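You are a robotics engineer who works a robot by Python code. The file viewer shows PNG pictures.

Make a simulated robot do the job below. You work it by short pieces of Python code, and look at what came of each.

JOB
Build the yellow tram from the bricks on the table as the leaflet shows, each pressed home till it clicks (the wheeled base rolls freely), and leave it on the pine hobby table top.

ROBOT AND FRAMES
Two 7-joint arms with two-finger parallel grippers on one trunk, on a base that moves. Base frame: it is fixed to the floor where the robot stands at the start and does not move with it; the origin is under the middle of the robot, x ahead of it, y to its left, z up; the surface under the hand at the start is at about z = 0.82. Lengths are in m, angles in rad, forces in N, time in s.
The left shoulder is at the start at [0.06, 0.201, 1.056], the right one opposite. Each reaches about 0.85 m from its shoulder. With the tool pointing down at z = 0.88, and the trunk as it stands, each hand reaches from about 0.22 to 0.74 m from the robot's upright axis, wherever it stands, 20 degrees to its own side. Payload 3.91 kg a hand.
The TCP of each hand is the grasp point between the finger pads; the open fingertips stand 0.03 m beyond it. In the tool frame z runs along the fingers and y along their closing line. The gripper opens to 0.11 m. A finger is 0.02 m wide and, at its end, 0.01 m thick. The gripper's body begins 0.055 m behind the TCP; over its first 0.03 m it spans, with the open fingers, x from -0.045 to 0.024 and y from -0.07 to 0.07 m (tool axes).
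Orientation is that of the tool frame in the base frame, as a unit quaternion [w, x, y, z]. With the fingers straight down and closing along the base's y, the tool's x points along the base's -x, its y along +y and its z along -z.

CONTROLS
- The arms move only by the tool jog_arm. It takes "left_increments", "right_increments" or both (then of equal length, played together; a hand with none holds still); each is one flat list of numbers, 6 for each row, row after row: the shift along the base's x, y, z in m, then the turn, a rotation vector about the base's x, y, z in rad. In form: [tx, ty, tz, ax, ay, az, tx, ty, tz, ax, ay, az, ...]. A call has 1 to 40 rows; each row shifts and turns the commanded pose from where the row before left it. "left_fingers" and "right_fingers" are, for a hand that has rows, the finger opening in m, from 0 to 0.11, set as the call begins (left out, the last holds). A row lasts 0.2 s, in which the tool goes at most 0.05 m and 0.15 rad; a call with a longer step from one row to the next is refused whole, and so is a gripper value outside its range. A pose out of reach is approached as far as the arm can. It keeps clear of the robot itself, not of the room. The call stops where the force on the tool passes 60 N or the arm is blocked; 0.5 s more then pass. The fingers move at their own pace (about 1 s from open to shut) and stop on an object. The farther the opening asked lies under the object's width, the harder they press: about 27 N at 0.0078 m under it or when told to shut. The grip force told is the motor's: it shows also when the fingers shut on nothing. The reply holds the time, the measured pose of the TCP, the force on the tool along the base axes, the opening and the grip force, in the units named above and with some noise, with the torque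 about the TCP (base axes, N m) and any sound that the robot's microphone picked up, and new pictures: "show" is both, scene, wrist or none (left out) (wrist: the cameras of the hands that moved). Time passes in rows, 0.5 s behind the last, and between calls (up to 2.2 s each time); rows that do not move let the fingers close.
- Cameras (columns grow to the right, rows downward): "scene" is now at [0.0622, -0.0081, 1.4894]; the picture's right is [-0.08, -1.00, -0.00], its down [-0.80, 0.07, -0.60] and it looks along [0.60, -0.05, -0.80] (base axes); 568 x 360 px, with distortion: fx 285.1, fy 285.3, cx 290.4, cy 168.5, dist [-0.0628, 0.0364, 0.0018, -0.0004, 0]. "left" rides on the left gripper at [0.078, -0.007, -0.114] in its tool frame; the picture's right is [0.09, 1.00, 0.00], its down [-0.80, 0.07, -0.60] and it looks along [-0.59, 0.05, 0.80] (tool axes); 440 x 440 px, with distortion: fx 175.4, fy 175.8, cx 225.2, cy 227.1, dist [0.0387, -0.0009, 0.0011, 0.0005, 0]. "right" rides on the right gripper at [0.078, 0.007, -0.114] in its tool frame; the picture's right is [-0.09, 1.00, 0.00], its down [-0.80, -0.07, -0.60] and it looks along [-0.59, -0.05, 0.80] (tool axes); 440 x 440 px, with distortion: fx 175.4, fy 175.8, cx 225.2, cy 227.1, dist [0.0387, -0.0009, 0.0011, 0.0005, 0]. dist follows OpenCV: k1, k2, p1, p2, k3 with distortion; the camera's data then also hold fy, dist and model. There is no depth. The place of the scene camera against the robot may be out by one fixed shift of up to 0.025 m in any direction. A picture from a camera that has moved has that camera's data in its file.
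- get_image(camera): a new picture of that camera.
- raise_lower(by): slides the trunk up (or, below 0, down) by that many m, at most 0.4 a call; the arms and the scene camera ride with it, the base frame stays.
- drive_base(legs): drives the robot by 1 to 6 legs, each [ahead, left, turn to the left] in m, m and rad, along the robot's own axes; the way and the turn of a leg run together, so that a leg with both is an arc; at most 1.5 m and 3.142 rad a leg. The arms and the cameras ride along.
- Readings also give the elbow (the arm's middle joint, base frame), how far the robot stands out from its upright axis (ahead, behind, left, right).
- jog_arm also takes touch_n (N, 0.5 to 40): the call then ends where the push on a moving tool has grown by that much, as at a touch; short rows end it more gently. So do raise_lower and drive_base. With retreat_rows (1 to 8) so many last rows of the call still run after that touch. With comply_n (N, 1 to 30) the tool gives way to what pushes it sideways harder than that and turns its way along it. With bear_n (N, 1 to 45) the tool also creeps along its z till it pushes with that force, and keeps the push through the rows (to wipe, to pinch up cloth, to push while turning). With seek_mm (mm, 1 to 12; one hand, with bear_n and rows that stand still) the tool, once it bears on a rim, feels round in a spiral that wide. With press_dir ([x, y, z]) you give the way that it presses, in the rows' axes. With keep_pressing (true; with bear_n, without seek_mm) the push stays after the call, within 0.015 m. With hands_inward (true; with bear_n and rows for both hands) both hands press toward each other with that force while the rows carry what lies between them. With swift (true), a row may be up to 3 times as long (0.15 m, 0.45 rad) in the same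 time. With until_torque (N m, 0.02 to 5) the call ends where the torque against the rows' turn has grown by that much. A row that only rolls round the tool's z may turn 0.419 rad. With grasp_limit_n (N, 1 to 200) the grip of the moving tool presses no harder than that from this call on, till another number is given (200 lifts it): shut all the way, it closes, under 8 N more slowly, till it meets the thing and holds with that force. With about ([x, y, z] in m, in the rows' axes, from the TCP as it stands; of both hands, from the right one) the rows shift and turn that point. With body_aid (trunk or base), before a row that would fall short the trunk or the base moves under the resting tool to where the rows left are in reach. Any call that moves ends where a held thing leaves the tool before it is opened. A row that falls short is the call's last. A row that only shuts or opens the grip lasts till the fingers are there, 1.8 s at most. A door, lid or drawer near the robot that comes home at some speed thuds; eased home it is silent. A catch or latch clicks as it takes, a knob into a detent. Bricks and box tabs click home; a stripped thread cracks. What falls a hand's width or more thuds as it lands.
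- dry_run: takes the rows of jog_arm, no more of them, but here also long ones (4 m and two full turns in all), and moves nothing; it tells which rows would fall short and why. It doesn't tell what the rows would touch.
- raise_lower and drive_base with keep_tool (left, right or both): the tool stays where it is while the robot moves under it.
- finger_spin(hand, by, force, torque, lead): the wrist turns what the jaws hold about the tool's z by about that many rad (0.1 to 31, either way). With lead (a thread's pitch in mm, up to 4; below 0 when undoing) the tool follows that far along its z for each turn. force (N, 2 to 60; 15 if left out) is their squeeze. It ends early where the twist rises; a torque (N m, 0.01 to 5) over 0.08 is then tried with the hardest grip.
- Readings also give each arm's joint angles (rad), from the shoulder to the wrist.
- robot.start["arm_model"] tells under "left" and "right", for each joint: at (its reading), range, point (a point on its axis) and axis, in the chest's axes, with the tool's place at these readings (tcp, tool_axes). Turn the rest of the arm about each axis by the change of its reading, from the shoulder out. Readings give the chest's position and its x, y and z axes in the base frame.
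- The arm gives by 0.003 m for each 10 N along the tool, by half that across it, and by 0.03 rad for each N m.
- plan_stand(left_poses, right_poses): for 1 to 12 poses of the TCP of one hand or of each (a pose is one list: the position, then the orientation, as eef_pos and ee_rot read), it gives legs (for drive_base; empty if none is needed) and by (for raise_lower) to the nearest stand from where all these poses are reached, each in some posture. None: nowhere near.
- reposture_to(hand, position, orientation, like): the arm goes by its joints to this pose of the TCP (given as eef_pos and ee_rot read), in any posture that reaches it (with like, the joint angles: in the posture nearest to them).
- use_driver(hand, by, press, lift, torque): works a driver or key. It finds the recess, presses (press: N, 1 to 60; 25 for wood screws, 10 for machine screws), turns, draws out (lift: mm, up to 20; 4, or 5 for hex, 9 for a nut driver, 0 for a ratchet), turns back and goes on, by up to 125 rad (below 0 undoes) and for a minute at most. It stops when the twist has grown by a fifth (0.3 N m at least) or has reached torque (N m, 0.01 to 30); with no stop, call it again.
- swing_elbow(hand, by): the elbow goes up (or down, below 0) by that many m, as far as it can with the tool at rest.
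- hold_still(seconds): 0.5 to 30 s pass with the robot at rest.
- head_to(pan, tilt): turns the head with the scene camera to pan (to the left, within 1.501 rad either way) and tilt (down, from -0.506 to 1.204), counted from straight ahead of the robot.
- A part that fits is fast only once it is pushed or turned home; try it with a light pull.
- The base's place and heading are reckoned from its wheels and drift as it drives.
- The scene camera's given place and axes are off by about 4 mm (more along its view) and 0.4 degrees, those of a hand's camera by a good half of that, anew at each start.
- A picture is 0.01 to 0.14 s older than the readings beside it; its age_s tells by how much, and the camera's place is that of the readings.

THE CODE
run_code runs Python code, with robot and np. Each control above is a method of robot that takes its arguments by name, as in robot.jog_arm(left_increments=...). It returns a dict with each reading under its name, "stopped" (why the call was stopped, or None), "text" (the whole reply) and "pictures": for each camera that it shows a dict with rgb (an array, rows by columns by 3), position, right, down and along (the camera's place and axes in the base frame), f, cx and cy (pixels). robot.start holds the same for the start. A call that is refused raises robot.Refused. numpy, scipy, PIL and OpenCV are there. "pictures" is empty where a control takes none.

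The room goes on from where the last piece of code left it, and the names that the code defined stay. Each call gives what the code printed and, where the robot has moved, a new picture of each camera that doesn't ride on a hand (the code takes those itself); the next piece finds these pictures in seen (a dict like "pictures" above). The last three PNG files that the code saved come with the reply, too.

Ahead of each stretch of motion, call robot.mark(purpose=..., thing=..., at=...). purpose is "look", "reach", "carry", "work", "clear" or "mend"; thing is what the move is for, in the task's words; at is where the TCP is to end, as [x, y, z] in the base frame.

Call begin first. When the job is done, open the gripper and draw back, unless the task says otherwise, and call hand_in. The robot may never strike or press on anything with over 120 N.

Request:
begin()

```text
The code runs in /workdir/runs/start0.
time: 0.0
left_eef_pos: [0.4344, 0.1023, 1.0731]
left_ee_rot: [-0.001, 0.0, 1.0, 0.0]
left_wrist_force: [-0.8, -0.3, 0.5]
left_ft_torque: [0.0, 0.02, -0.02]
left_finger_gap: 0.1097
left_grip_force: 0.1
left_joint angles: [-0.386, 0.387, 0.051, 1.641, -0.351, 1.285, 0.562]
left_elbow: [0.1764, 0.2649, 1.3669]
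right_eef_pos: [0.4653, -0.3287, 1.0644]
right_ee_rot: [-0.001, 0.001, 1.0, 0.001]
right_wrist_force: [0.0, 0.1, -0.1]
right_ft_torque: [0.0, -0.02, -0.02]
right_finger_gap: 0.1099
right_grip_force: 0.0
right_joint angles: [0.044, 0.312, -0.091, 1.504, -0.332, 1.293, -0.042]
right_elbow: [0.1647, -0.3175, 1.3547]
trunk travel left (down, up): [-0.5, 0.09]
robot x, y, heading: [-0.0022, -0.0018, 0.001]
stands out: [0.511, 0.287, 0.333, 0.399]
chest position: [0.0021, 0.0004, 1.0549]
chest axes: [[1.0, 0.0, -0.0018], [0.0, 1.0, 0.0005], [0.0018, -0.0005, 1.0]]
head pan, tilt: [-0.084, 0.925]
at 0 s; pictures: scene
```

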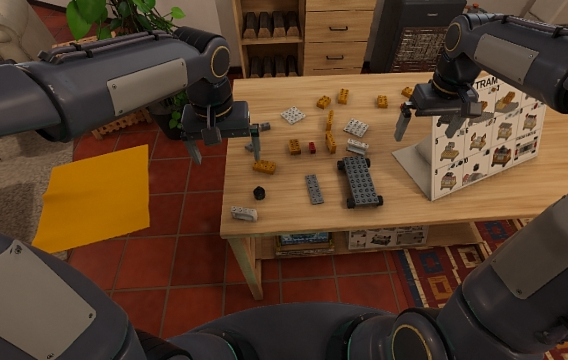

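```python
from PIL import Image
import cv2, os
print(robot.start.keys())
print(robot.start['arm_model'])
def save(p,name,s=2):
    im=Image.fromarray(p['rgb']); im=im.resize((im.width*s,im.height*s),Image.LANCZOS); im.save(name)
for c in ['scene','left','right']:
    r=robot.get_image(camera=c)
    print(r.keys(), r['text'])
    p=r['pictures'][c]
    print({k:v for k,v in p.items() if k!='rgb'})
    save(p,c+'.png',3 if c=='scene' else 2)
```

```text
dict_keys(['stopped', 'text', 'time', 'left_eef_pos', 'left_ee_rot', 'left_wrist_force', 'left_ft_torque', 'left_finger_gap', 'left_grip_force', 'left_joint angles', 'left_elbow', 'right_eef_pos', 'right_ee_rot', 'right_wrist_force', 'right_ft_torque', 'right_finger_gap', 'right_grip_force', 'right_joint angles', 'right_elbow', 'trunk travel left (down, up)', 'robot x, y, heading', 'stands out', 'chest position', 'chest axes', 'head pan, tilt', 'pictures', 'arm_model'])
{'left': {'at': [-0.38624, 0.38676, 0.05044, 1.64026, -0.35046, 1.28456, 0.56269], 'range': [[-2.25147, 2.25147], [-1.46608, 2.05949], [-2.56563, 2.56563], [0.03491, 2.6529], [-2.86234, 2.86234], [-2.00713, 2.00713], [-3.00197, 3.00197]], 'point': [[0.0584, 0.1466, -0.1509], [0.0581, 0.2019, 0.0002], [0.0934, 0.2206, 0.0934], [0.1757, 0.2643, 0.3109], [0.2568, 0.2132, 0.283], [0.4291, 0.1046, 0.2236], [0.4293, 0.1045, 0.1536]], 'axis': [[-0.0017, 0.3433, 0.9392], [0.3772, 0.8701, -0.3174], [-0.3478, -0.1846, -0.9193], [0.4199, 0.8459, -0.3287], [-0.8122, 0.5119, 0.2799], [0.5335, 0.8458, 0.001], [-0.0026, 0.0005, 1.0]], 'slides': [False, False, False, False, False, False, False], 'tcp': [0.4296, 0.1044, 0.0186], 'tool_axes': [[-1.0, 0.0, -0.0026], [0.0, 1.0, -0.0005], [0.0026, -0.0005, -1.0]]}, 'right': {'at': [0.04311, 0.31206, -0.09006, 1.505, -0.33196, 1.29381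, -0.04206], 'range': [[-2.25147, 2.25147], [-1.46608, 2.05949], [-2.56563, 2.56563], [0.03491, 2.6529], [-2.86234, 2.86234], [-2.00713, 2.00713], [-3.00197, 3.00197]], 'point': [[0.0584, -0.1458, -0.1508], [0.0581, -0.2009, 0.0004], [0.0891, -0.2352, 0.0907], [0.1613, -0.3153, 0.3013], [0.2573, -0.3193, 0.2742], [0.4613, -0.3279, 0.2167], [0.4615, -0.3279, 0.1467]], 'axis': [[0.0017, 0.3425, -0.9395], [0.0425, 0.9387, 0.3422], [0.3052, -0.3384, 0.8902], [0.1279, 0.9408, 0.3138], [0.9617, -0.0404, -0.2711], [0.042, 0.9991, 0.0001], [0.0025, 0.0, -1.0]], 'slides': [False, False, False, False, False, False, False], 'tcp': [0.4618, -0.3279, 0.0117], 'tool_axes': [[-1.0, 0.0, -0.0025], [0.0, 1.0, 0.0], [0.0025, 0.0, -1.0]]}}
dict_keys(['stopped', 'text', 'taken', 'pictures']) taken
{'position': array([ 0.0622, -0.0081,  1.4894]), 'right': array([-8.310e-02, -9.965e-01, -3.000e-04]), 'down': array([-0.7969,  0.0666, -0.6004]), 'along': array([ 0.5983, -0.0496, -0.7997]), 'f': 285.1, 'cx': 290.4, 'cy': 168.5, 'fy': 285.3, 'dist': array([-0.0628,  0.0364,  0.0018, -0.0004,  0.    ]), 'model': 'radial', 'age_s': 0.044}
dict_keys(['stopped', 'text', 'taken', 'pictures']) taken
{'position': array([0.3564, 0.0965, 1.1863]), 'right': array([-0.0874,  0.9962,  0.0013]), 'down': array([0.8013, 0.0695, 0.5942]), 'along': array([ 0.5918,  0.0529, -0.8043]), 'f': 175.4, 'cx': 225.2, 'cy': 227.1, 'fy': 175.8, 'dist': array([ 0.0387, -0.0009,  0.0011,  0.0005,  0.    ]), 'model': 'radial', 'age_s': 0.022}
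dict_keys(['stopped', 'text', 'taken', 'pictures']) taken
{'position': array([ 0.3882, -0.3233,  1.1805]), 'right': array([8.90e-02, 9.96e-01, 9.00e-04]), 'down': array([ 0.802 , -0.0721,  0.593 ]), 'along': array([ 0.5907, -0.052 , -0.8053]), 'f': 175.4, 'cx': 225.2, 'cy': 227.1, 'fy': 175.8, 'dist': array([ 0.0387, -0.0009,  0.0011,  0.0005,  0.    ]), 'model': 'radial', 'age_s': 0.049}
at 0 s; pictures: scene.png, left.png, right.png
```

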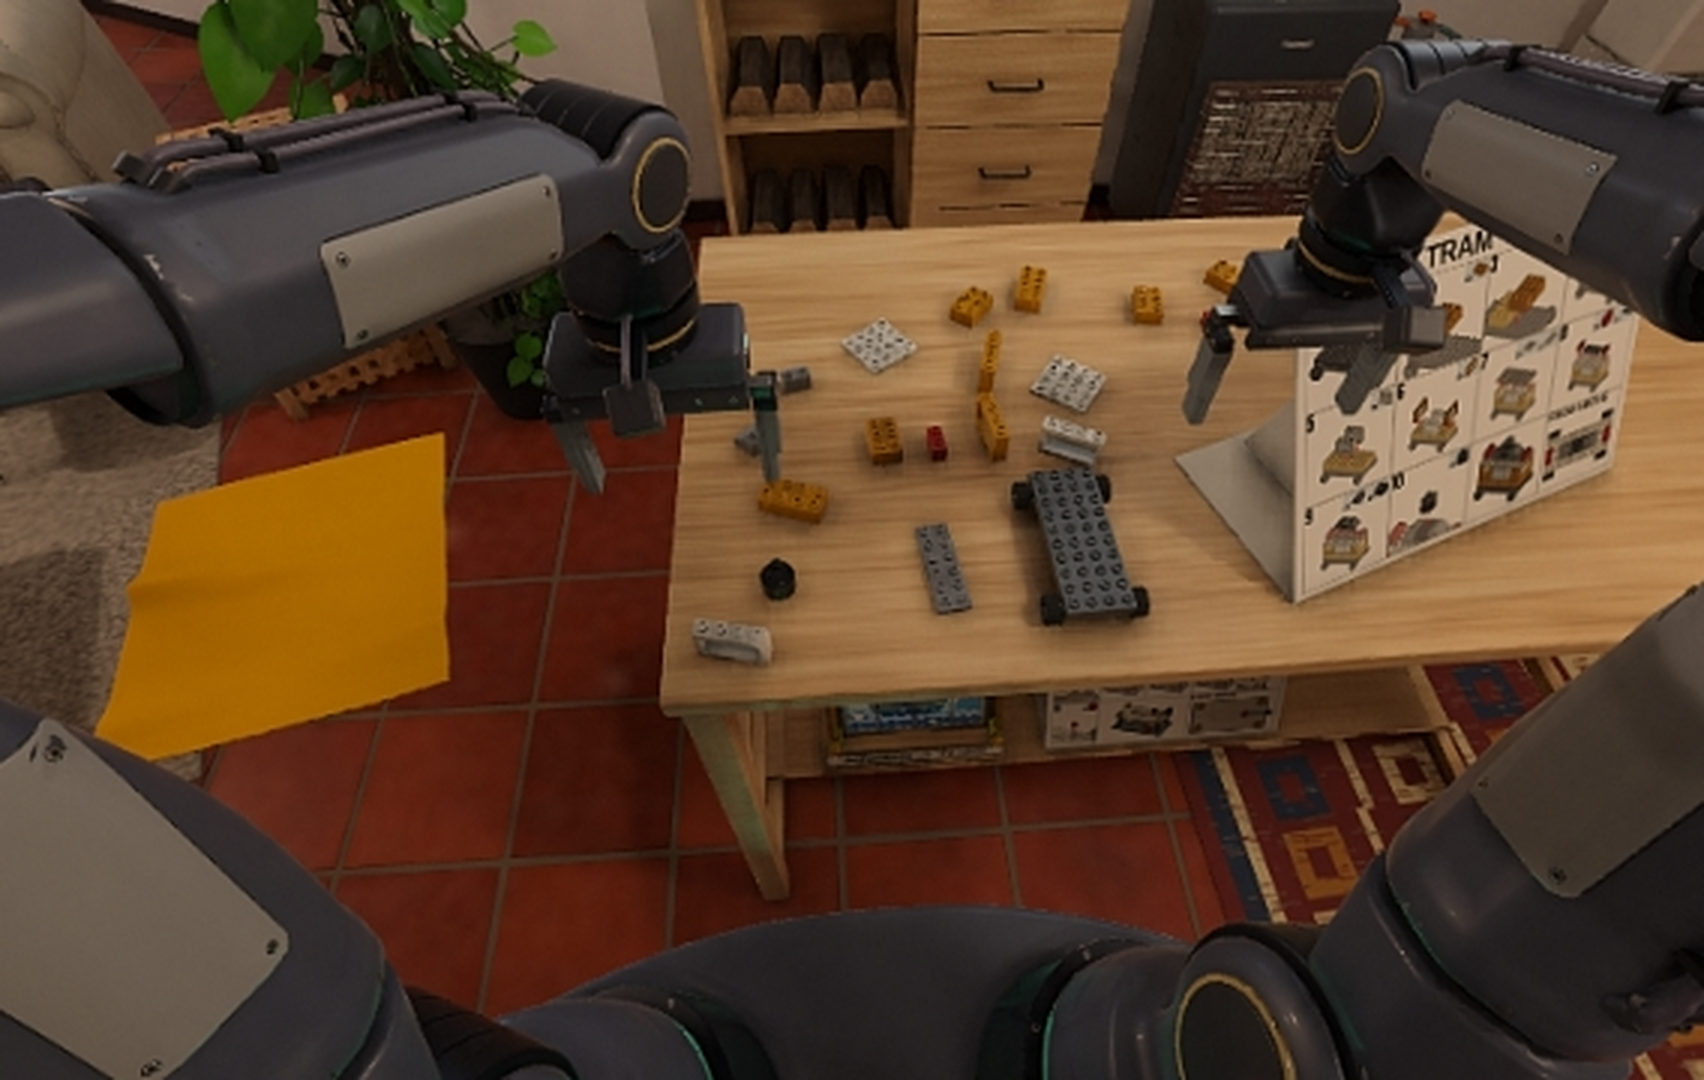

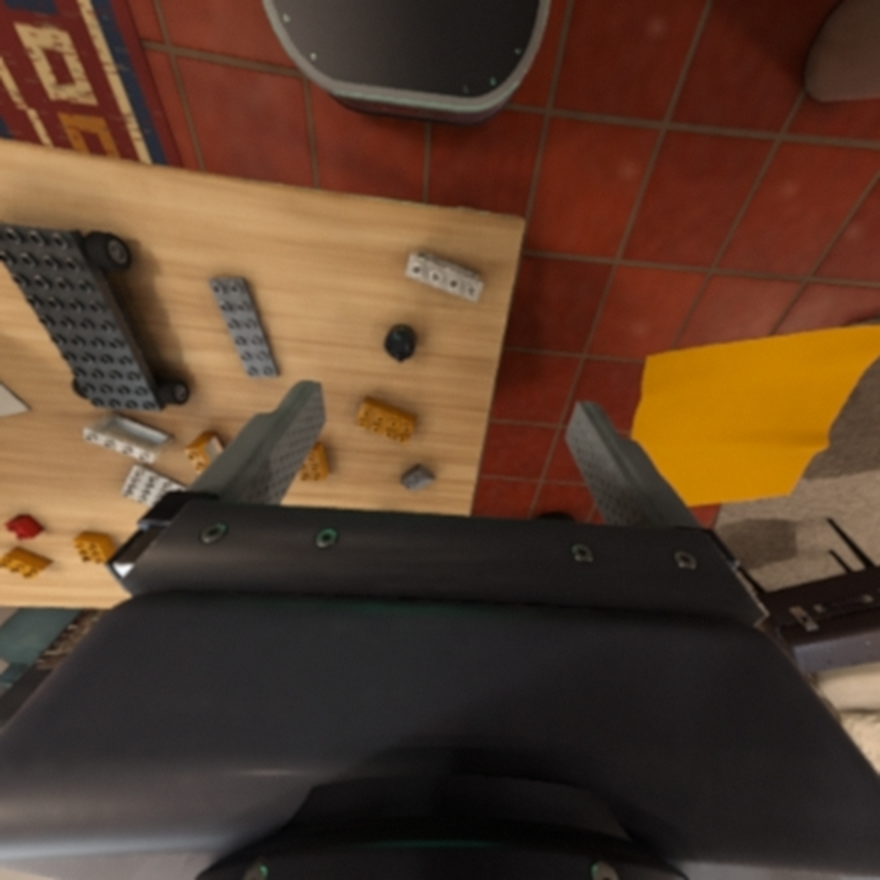

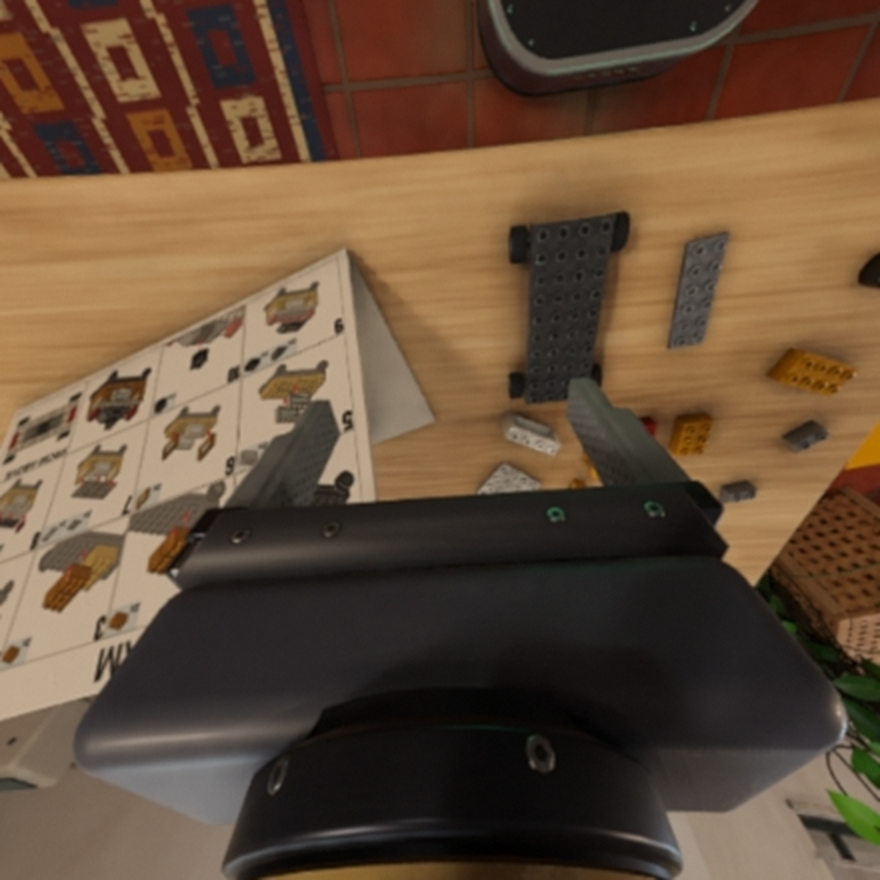

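```python
from scipy.spatial.transform import Rotation as Rot
def K(p): return np.array([[p['f'],0,p['cx']],[0,p['fy'],p['cy']],[0,0,1.]])
def Rm(p):
    M=np.array([p['right'],p['down'],p['along']]); u,s,vt=np.linalg.svd(M); return u@vt
def ray(p,uv):
    uv=np.array(uv,float).reshape(-1,1,2)
    n=cv2.undistortPointsIter(uv,K(p),np.array(p['dist'],float),None,None,(3,50,1e-9)).reshape(-1,2)
    d=np.c_[n,np.ones(len(n))]@Rm(p)
    return d/np.linalg.norm(d,axis=1)[:,None]
def onz(p,uv,z):
    d=ray(p,uv); t=(z-p['position'][2])/d[:,2]
    return p['position']+d*t[:,None]
def proj(p,X):
    X=np.array(X,float).reshape(-1,3)
    c=(X-p['position'])@Rm(p).T
    x=c[:,0]/c[:,2]; y=c[:,1]/c[:,2]
    k1,k2,p1,p2,k3=p['dist']; r2=x*x+y*y; q=1+k1*r2+k2*r2*r2+k3*r2**3
    xd=x*q+2*p1*x*y+p2*(r2+2*x*x); yd=y*q+p1*(r2+2*y*y)+2*p2*x*y
    return np.c_[p['f']*xd+p['cx'],p['fy']*yd+p['cy']]
def tri(obs):
    A=np.zeros((3,3));b=np.zeros(3)
    for p,uv in obs:
        d=ray(p,uv)[0];M=np.eye(3)-np.outer(d,d);A+=M;b+=M@p['position']
    X=np.linalg.solve(A,b)
    return X,[np.round(proj(p,X)[0]-uv,1) for p,uv in obs]
def grab(c,n=6):
    ps=[robot.get_image(camera=c)['pictures'][c] for i in range(n)]
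    p=dict(ps[-1]); p['rgb']=np.clip(np.mean([q['rgb'].astype(float) for q in ps],0)+.5,0,255).astype(np.uint8)
    p['position']=np.mean([q['position'] for q in ps],0)
    for k in ['right','down','along']: p[k]=np.mean([q[k] for q in ps],0)
    return p
def crop(p,box,name,s=6,rot=False,gain=1.0):
    a=p['rgb']
    if gain!=1: a=(255*(a/255.)**(1/gain)).astype(np.uint8)
    im=Image.fromarray(a).crop(box); im=im.resize((im.width*s,im.height*s),Image.BICUBIC)
    if rot: im=im.rotate(180)
    im.save(name)
S0=grab('scene',10);L0=grab('left',10);R0=grab('right',10)
crop(S0,(220,70,420,230),'a.png',8,gain=1.3)
crop(S0,(410,60,568,210),'b.png',8,gain=1.2)
print(onz(S0,[(432,200),(538,157),(392,153),(221,236),(234,79),(567,215),(480,71)],0.82))
print(tri([(S0,(778/3,580/3)),(L0,(200,171)),(R0,(438,135))]))
print(tri([(S0,(1296/3,602/3)),(R0,(347/2,249/2))]))
print(tri([(S0,(1176/3,460/3)),(R0,(436/2,421/2))]))
print(tri([(S0,(661/3,707/3)),(L0,(525/2,216/2))]))
print(tri([(S0,(1612/3,470/3)),(R0,(16/2,409/2))]))
```

```text
[[ 0.42331451 -0.4284859   0.82      ]
 [ 0.54494178 -0.82348812  0.82      ]
 [ 0.59675554 -0.36724855  0.82      ]
 [ 0.36707241  0.14117794  0.82      ]
 [ 1.01497294  0.13266539  0.82      ]
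 [ 0.34772047 -0.77623166  0.82      ]
 [ 0.99724733 -0.86553777  0.82      ]]
(array([0.48688828, 0.04930873, 0.81542715]), [array([-2.2,  0.4]), array([-2.6, -0.2]), array([-1.1,  0.7])])
(array([ 0.41736841, -0.41767939,  0.83098719]), [array([-1.4, -0.6]), array([-2. , -1.4])])
(array([ 0.59019809, -0.35946141,  0.83268932]), [array([-0.7, -1.2]), array([-0.8, -1.6])])
(array([0.36956314, 0.15326131, 0.81619522]), [array([-3.8,  0.4]), array([-5.5,  0.1])])
(array([ 0.54696717, -0.82319965,  0.81920379]), [array([ 0., -0.]), array([ 0., -0.])])
at 0 s; pictures: a.png, b.png
```

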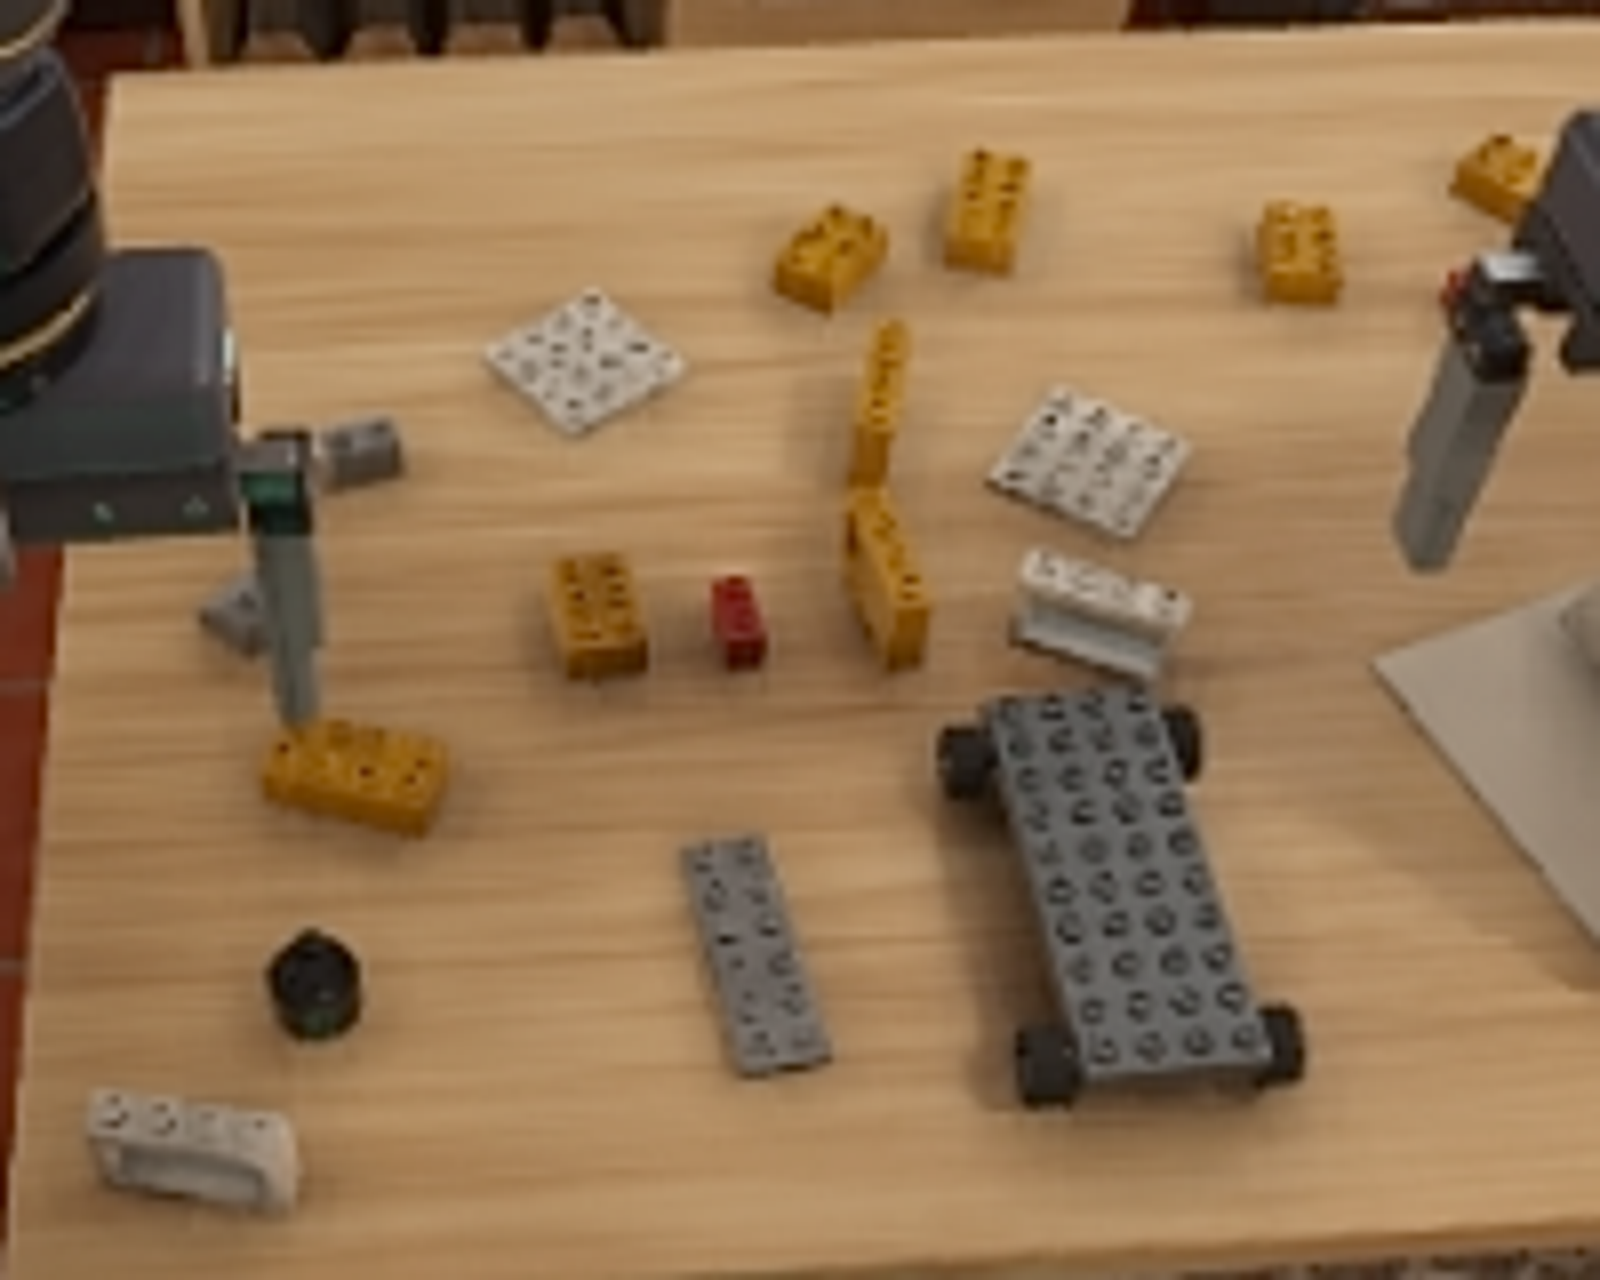

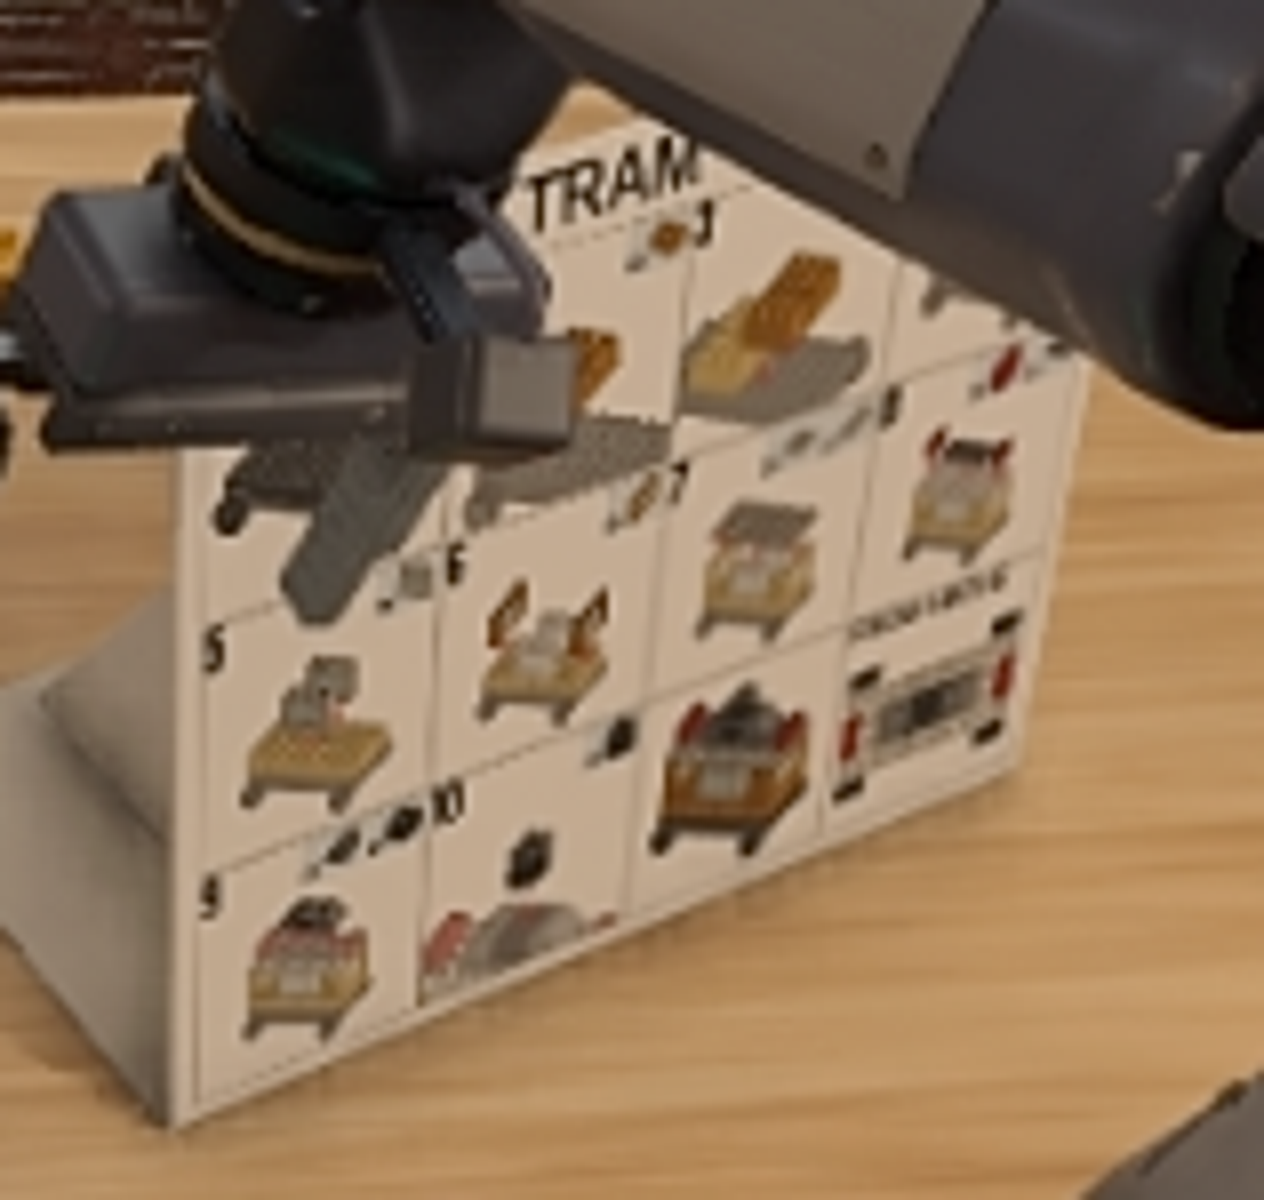

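```python
from scipy.optimize import least_squares
crop(R0,(0,110,230,370),'a.png',6,rot=True,gain=1.1)
```

```text
at 0 s; pictures: a.png
```

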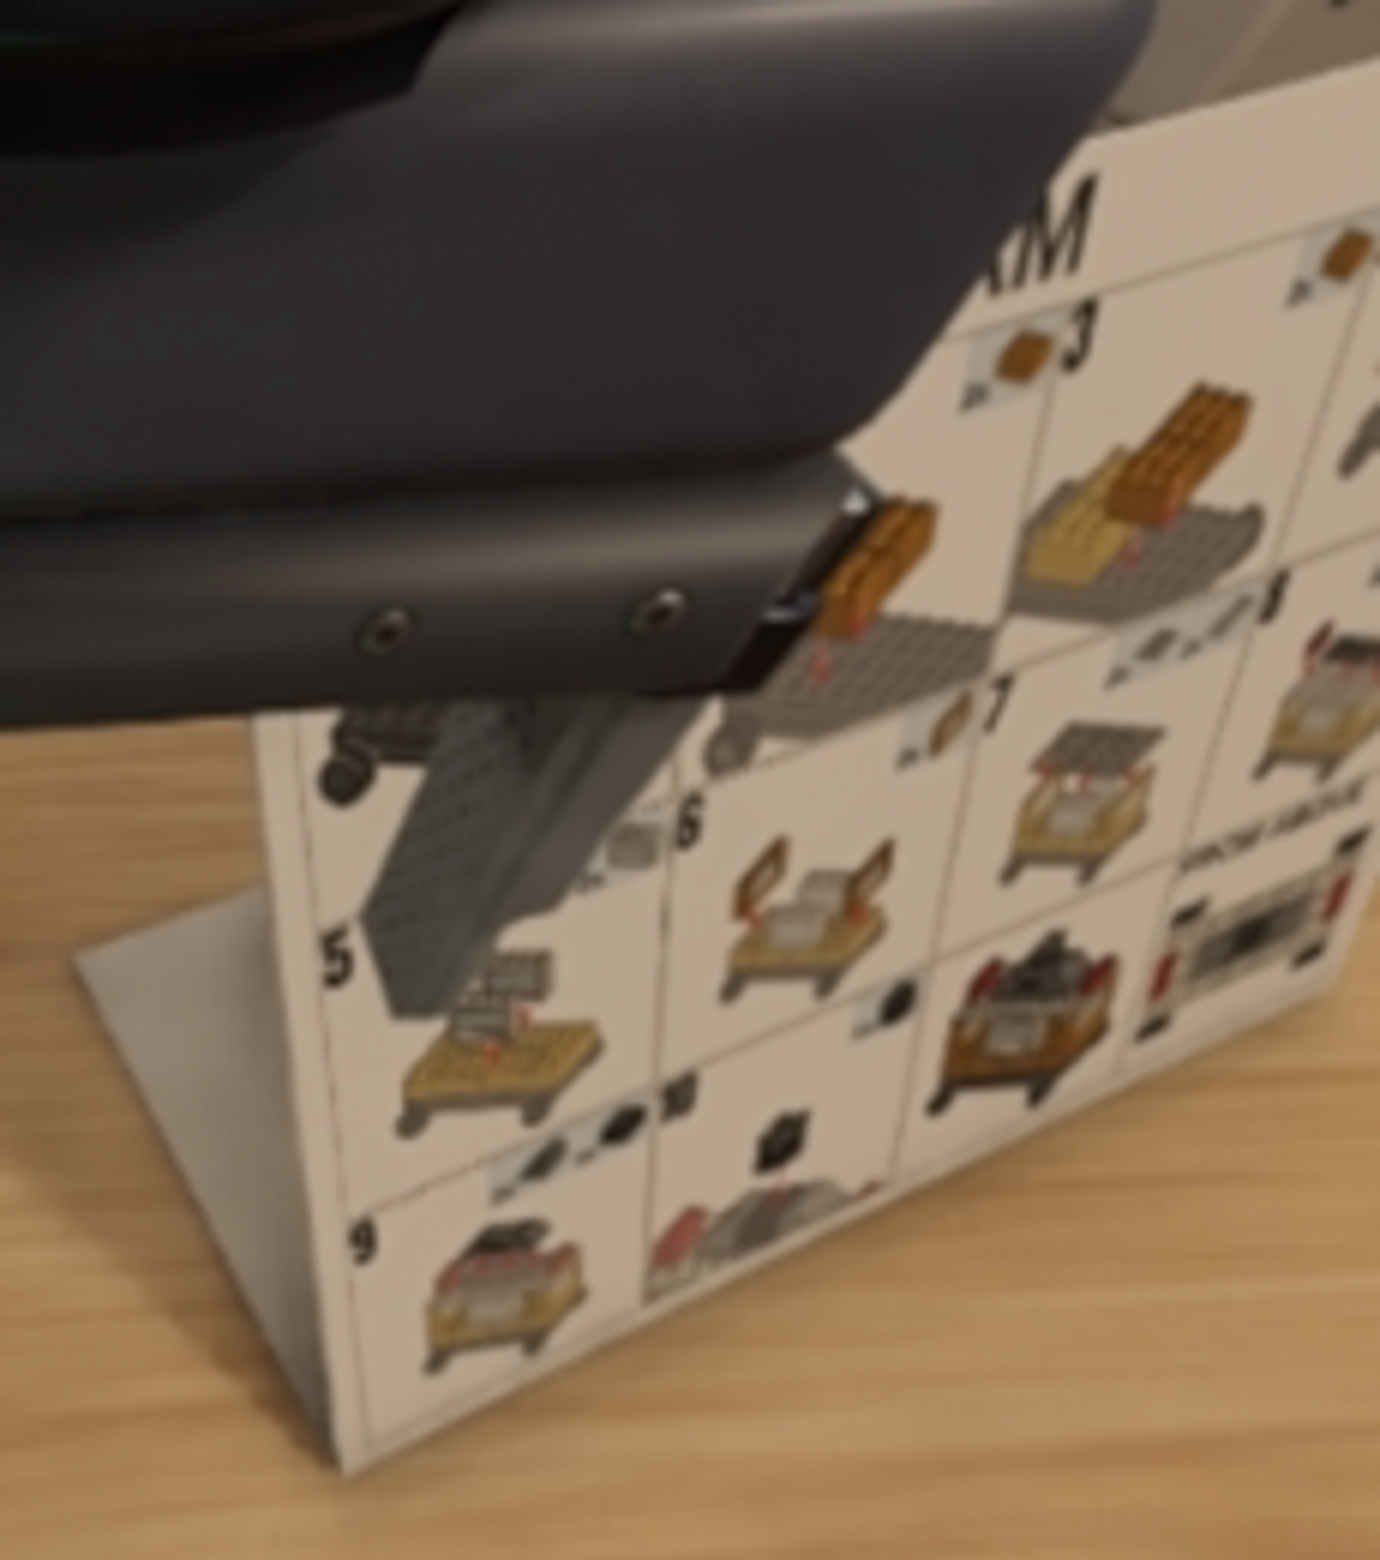

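```python
G={(0,0):(368,1447),(1,0):(643,1305),(2,0):(890,1185),(3,0):(1118,1072),(0,1):(345,1215),(1,1):(655,1085),(2,1):(932,963),(3,1):(1175,857),(1,2):(672,800),(2,2):(982,680),(3,2):(1255,580),(2,3):(1060,303),(3,3):(1380,205)}
cv=lambda q:np.array([230-q[0]/6-.5,370-q[1]/6-.5])
def LF(v):
    x,y,yaw,lean,w,h,m,mb=v
    u=np.array([np.sin(yaw),-np.cos(yaw),0]); n=np.array([np.cos(yaw),np.sin(yaw),0]); up=np.array([0,0,1.])*np.cos(lean)+n*np.sin(lean)
    return np.array([x,y,0.82]),u,up
def f(v):
    o,u,up=LF(v); w,h,m,mb=v[4:]
    r=[proj(R0,o+u*(m+w*i)+up*(mb+h*j))[0]-cv(q) for (i,j),q in G.items()]
    r.append(proj(R0,o)[0]-cv((343,1477))); r.append(proj(R0,o+u*(2*m+4*w))[0]-cv((1335,990)))
    return np.concatenate(r)
s=least_squares(f,[.42,-.42,.3,.3,.1,.08,.005,.005]); print(s.x,np.abs(s.fun).max())
LO,LU,LUP=LF(s.x); LN=np.cross(LU,LUP); print(LO,LU,LUP,LN, LO+LUP*.3)
LW,LH,LM,LMB=s.x[4:]
def rect(p,u0,u1,v0,v1,res=0.00025):
    us=np.arange(u0,u1,res);vs=np.arange(v1,v0,-res)
    U,V=np.meshgrid(us,vs)
    X=LO+U.reshape(-1,1)*LU+V.reshape(-1,1)*LUP
    q=proj(p,X).astype(np.float32).reshape(len(vs),len(us),2)
    return cv2.remap(p['rgb'],q[...,0],q[...,1],cv2.INTER_CUBIC)
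Image.fromarray(rect(R0,-.01,.44,-.01,.32,.0003)).save('a.png')
```

```text
[ 0.41867331 -0.41880779  0.3069062   0.53414145  0.1012288   0.08793706
  0.00986802  0.00698965] 1.1233174835240618
[ 0.41867331 -0.41880779  0.82      ] [ 0.30211085 -0.9532728   0.        ] [0.48531334 0.15380532 0.86070604] [-0.82048766 -0.26002864  0.50910226] [ 0.56426732 -0.37266619  1.07821181]
at 0 s; pictures: a.png
```

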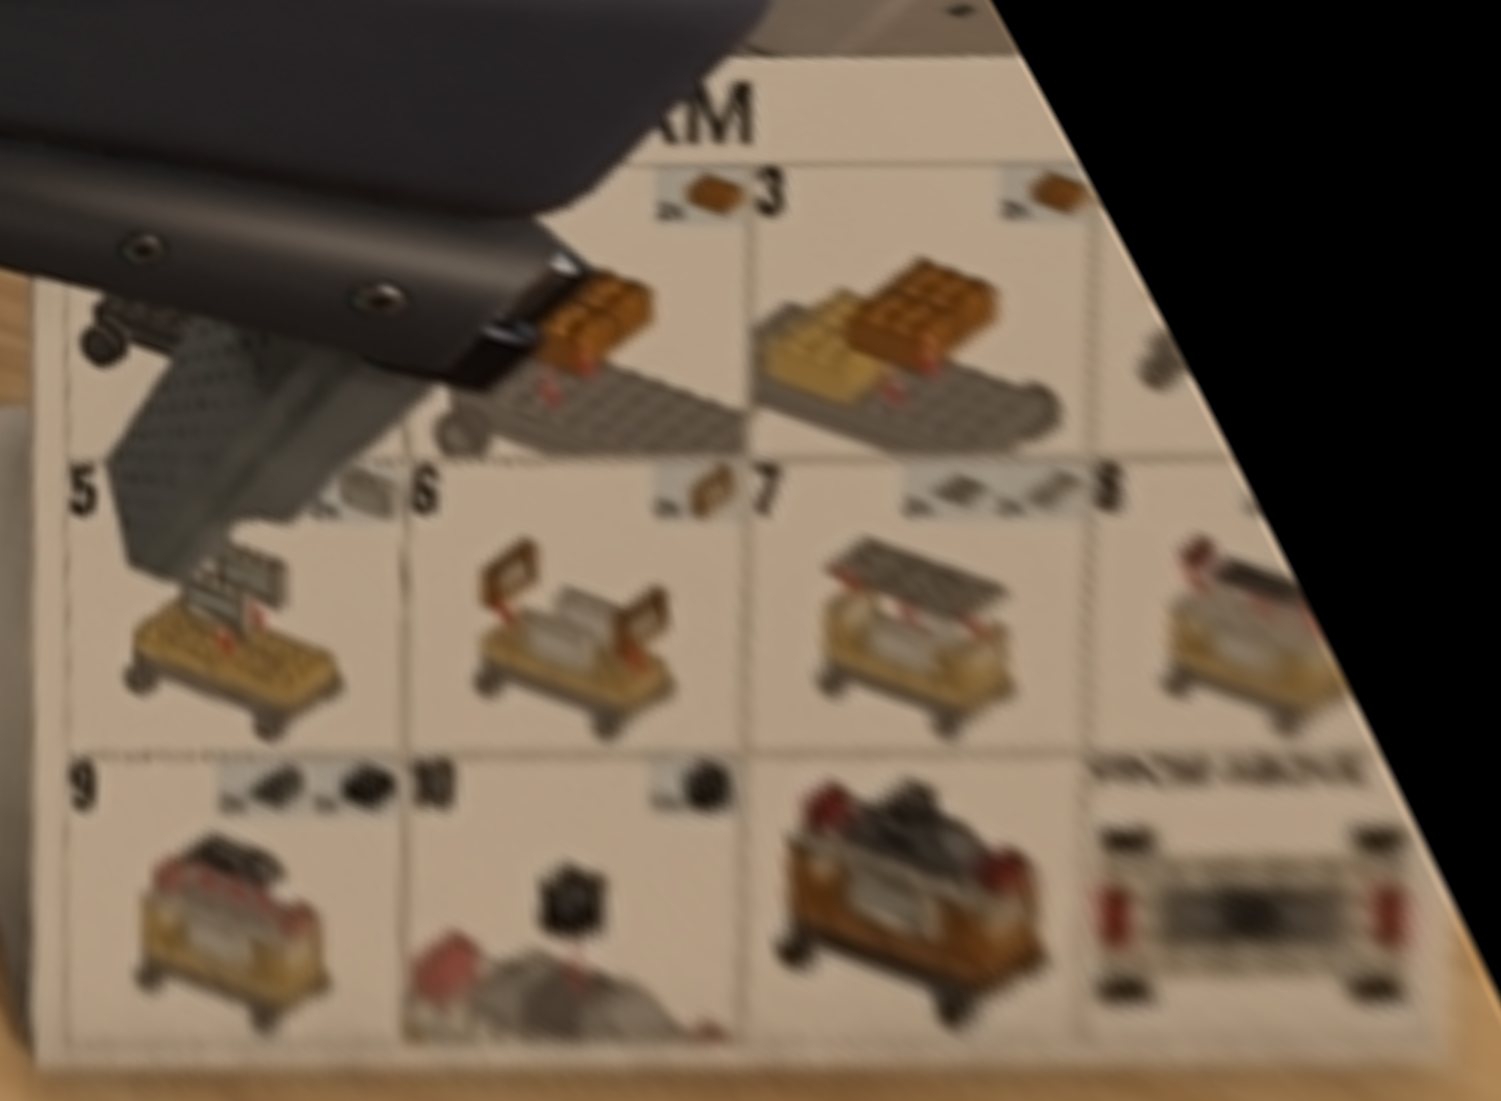

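```python
from scipy.spatial.transform import Slerp
from scipy.interpolate import PchipInterpolator, CubicSpline
ST=dict(robot.start)
def q2R(q): return Rot.from_quat([q[1],q[2],q[3],q[0]])
def R2q(R): q=R.as_quat(); return [q[3],q[0],q[1],q[2]]
def pose(h): return np.array(ST[h+'_eef_pos'],float), q2R(ST[h+'_ee_rot'])
def upd(r):
    for k,v in r.items():
        if k!='pictures': ST[k]=v
    return r
RD=Rot.from_matrix(np.array([[-1,0,0],[0,1,0],[0,0,-1.]]).T)
def down(yaw,tilt=0): return Rot.from_euler('z',yaw)*Rot.from_euler('y',-tilt)*RD
def path(p0,R0_,wps,vmax=0.04,wmax=0.13,n=None):
    """smooth rows through waypoints [(pos,Rot or None)]"""
    P=[np.array(p0,float)];Rs=[R0_]
    for p,R in wps:
        P.append(np.array(p,float)); Rs.append(R if R is not None else Rs[-1])
    P=np.array(P)
    d=[max(np.linalg.norm(P[i+1]-P[i])/vmax,(Rs[i+1]*Rs[i].inv()).magnitude()/wmax,1e-3) for i in range(len(P)-1)]
    t=np.r_[0,np.cumsum(d)]
    fp=PchipInterpolator(t,P); sl=Slerp(t,Rot.concatenate(Rs))
    N=n or max(1,int(np.ceil(t[-1]*1.1)))
    while True:
        w=np.ones(N)
        if N>=4: w[0]=.6;w[-1]=.5
        ts=np.clip(np.r_[0,np.cumsum(w)]/w.sum()*t[-1],0,t[-1])
        pp=fp(ts);rr=sl(ts)
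        rows=np.array([np.r_[pp[i+1]-pp[i],(rr[i+1]*rr[i].inv()).as_rotvec()] for i in range(N)])
        if np.linalg.norm(rows[:,:3],axis=1).max()<0.0495 and np.linalg.norm(rows[:,3:],axis=1).max()<0.149: return rows
        N+=1
def brief(r,hs=('left','right')):
    print('t',r['time'],'stopped:',r['stopped'])
    for h in hs:
        R=q2R(r[h+'_ee_rot']); e=(R*RD.inv()).as_euler('zyx'[::-1])
        print(' ',h,r[h+'_eef_pos'],'rpy',np.round(np.degrees(e),1),'F',r[h+'_wrist_force'],'T',r[h+'_ft_torque'],'gap',r[h+'_finger_gap'],'gf',r[h+'_grip_force'])
    known=('time','left_','right_','trunk travel','robot x','stands out','chest','head pan')
    for l in r['text'].split('\n'):
        if not l.startswith(known): print('  |',l)
def go(h,wps,fingers=None,dry=False,vmax=0.04,wmax=0.13,quiet=False,**kw):
    p,R=pose(h); rows=path(p,R,wps,vmax,wmax)
    a={h+'_increments':[float(x) for x in rows.ravel()]}
    if dry:
        r=robot.dry_run(**a); print(len(rows),r['text']); return r
    if fingers is not None: a[h+'_fingers']=float(fingers)
    r=upd(robot.jog_arm(**a,**kw))
    if not quiet: brief(r,(h,))
    return r
def readpose(u,v,d=0.16,tilt=np.radians(65)):
    R=down(0.3069,tilt); cam=LO+u*LU+v*LUP+d*LN
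    return cam-R.apply([0.078,0.007,-0.114]),R
p1,R1=readpose(0.19,0.125); p2,R2=readpose(0.25,0.01)
p,R=pose('right')
mid=(p+p1)/2+0.04*LN
print(p1,p2)
go('right',[(mid,down(.15,.55)),(p1,R1),(p2,R2)],dry=True)
```

```text
[ 0.53749068 -0.5878096   1.03155814] [ 0.4998063  -0.66269358  0.93257695]
14 every row is in reach
at 0 s; pictures: scene
```

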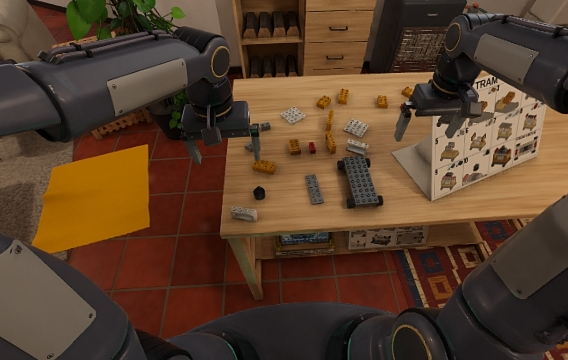

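```python
robot.mark(purpose='look',thing='the leaflet',at=[float(x) for x in p1])
r=go('right',[(mid,down(.15,.55)),(p1,R1)])
print(r['right_joint angles'],r['right_elbow'])
RA=grab('right',12); S1=grab('scene',10)
crop(RA,(0,0,440,440),'a.png',2,rot=True)
Image.fromarray(rect(RA,-.0,.43,.07,.31,.00025)).save('b.png')
crop(S1,(220,60,480,230),'c.png',6,gain=1.3)
```

```text
t 2.5 stopped: None
  right [0.5377, -0.5885, 1.0315] rpy [ -0.3 -64.9  17.7] F [1.0, -0.1, -0.2] T [-0.02, 0.05, -0.03] gap 0.1099 gf 0.1
  | right joints allow a turn about the tool's z of: [4.887, -1.222]
[0.986, 0.595, 0.11, 1.197, 1.037, 0.972, -1.881] [0.167, -0.4441, 1.2664]
at 2 s; pictures: scene, a.png, b.png, c.png
```

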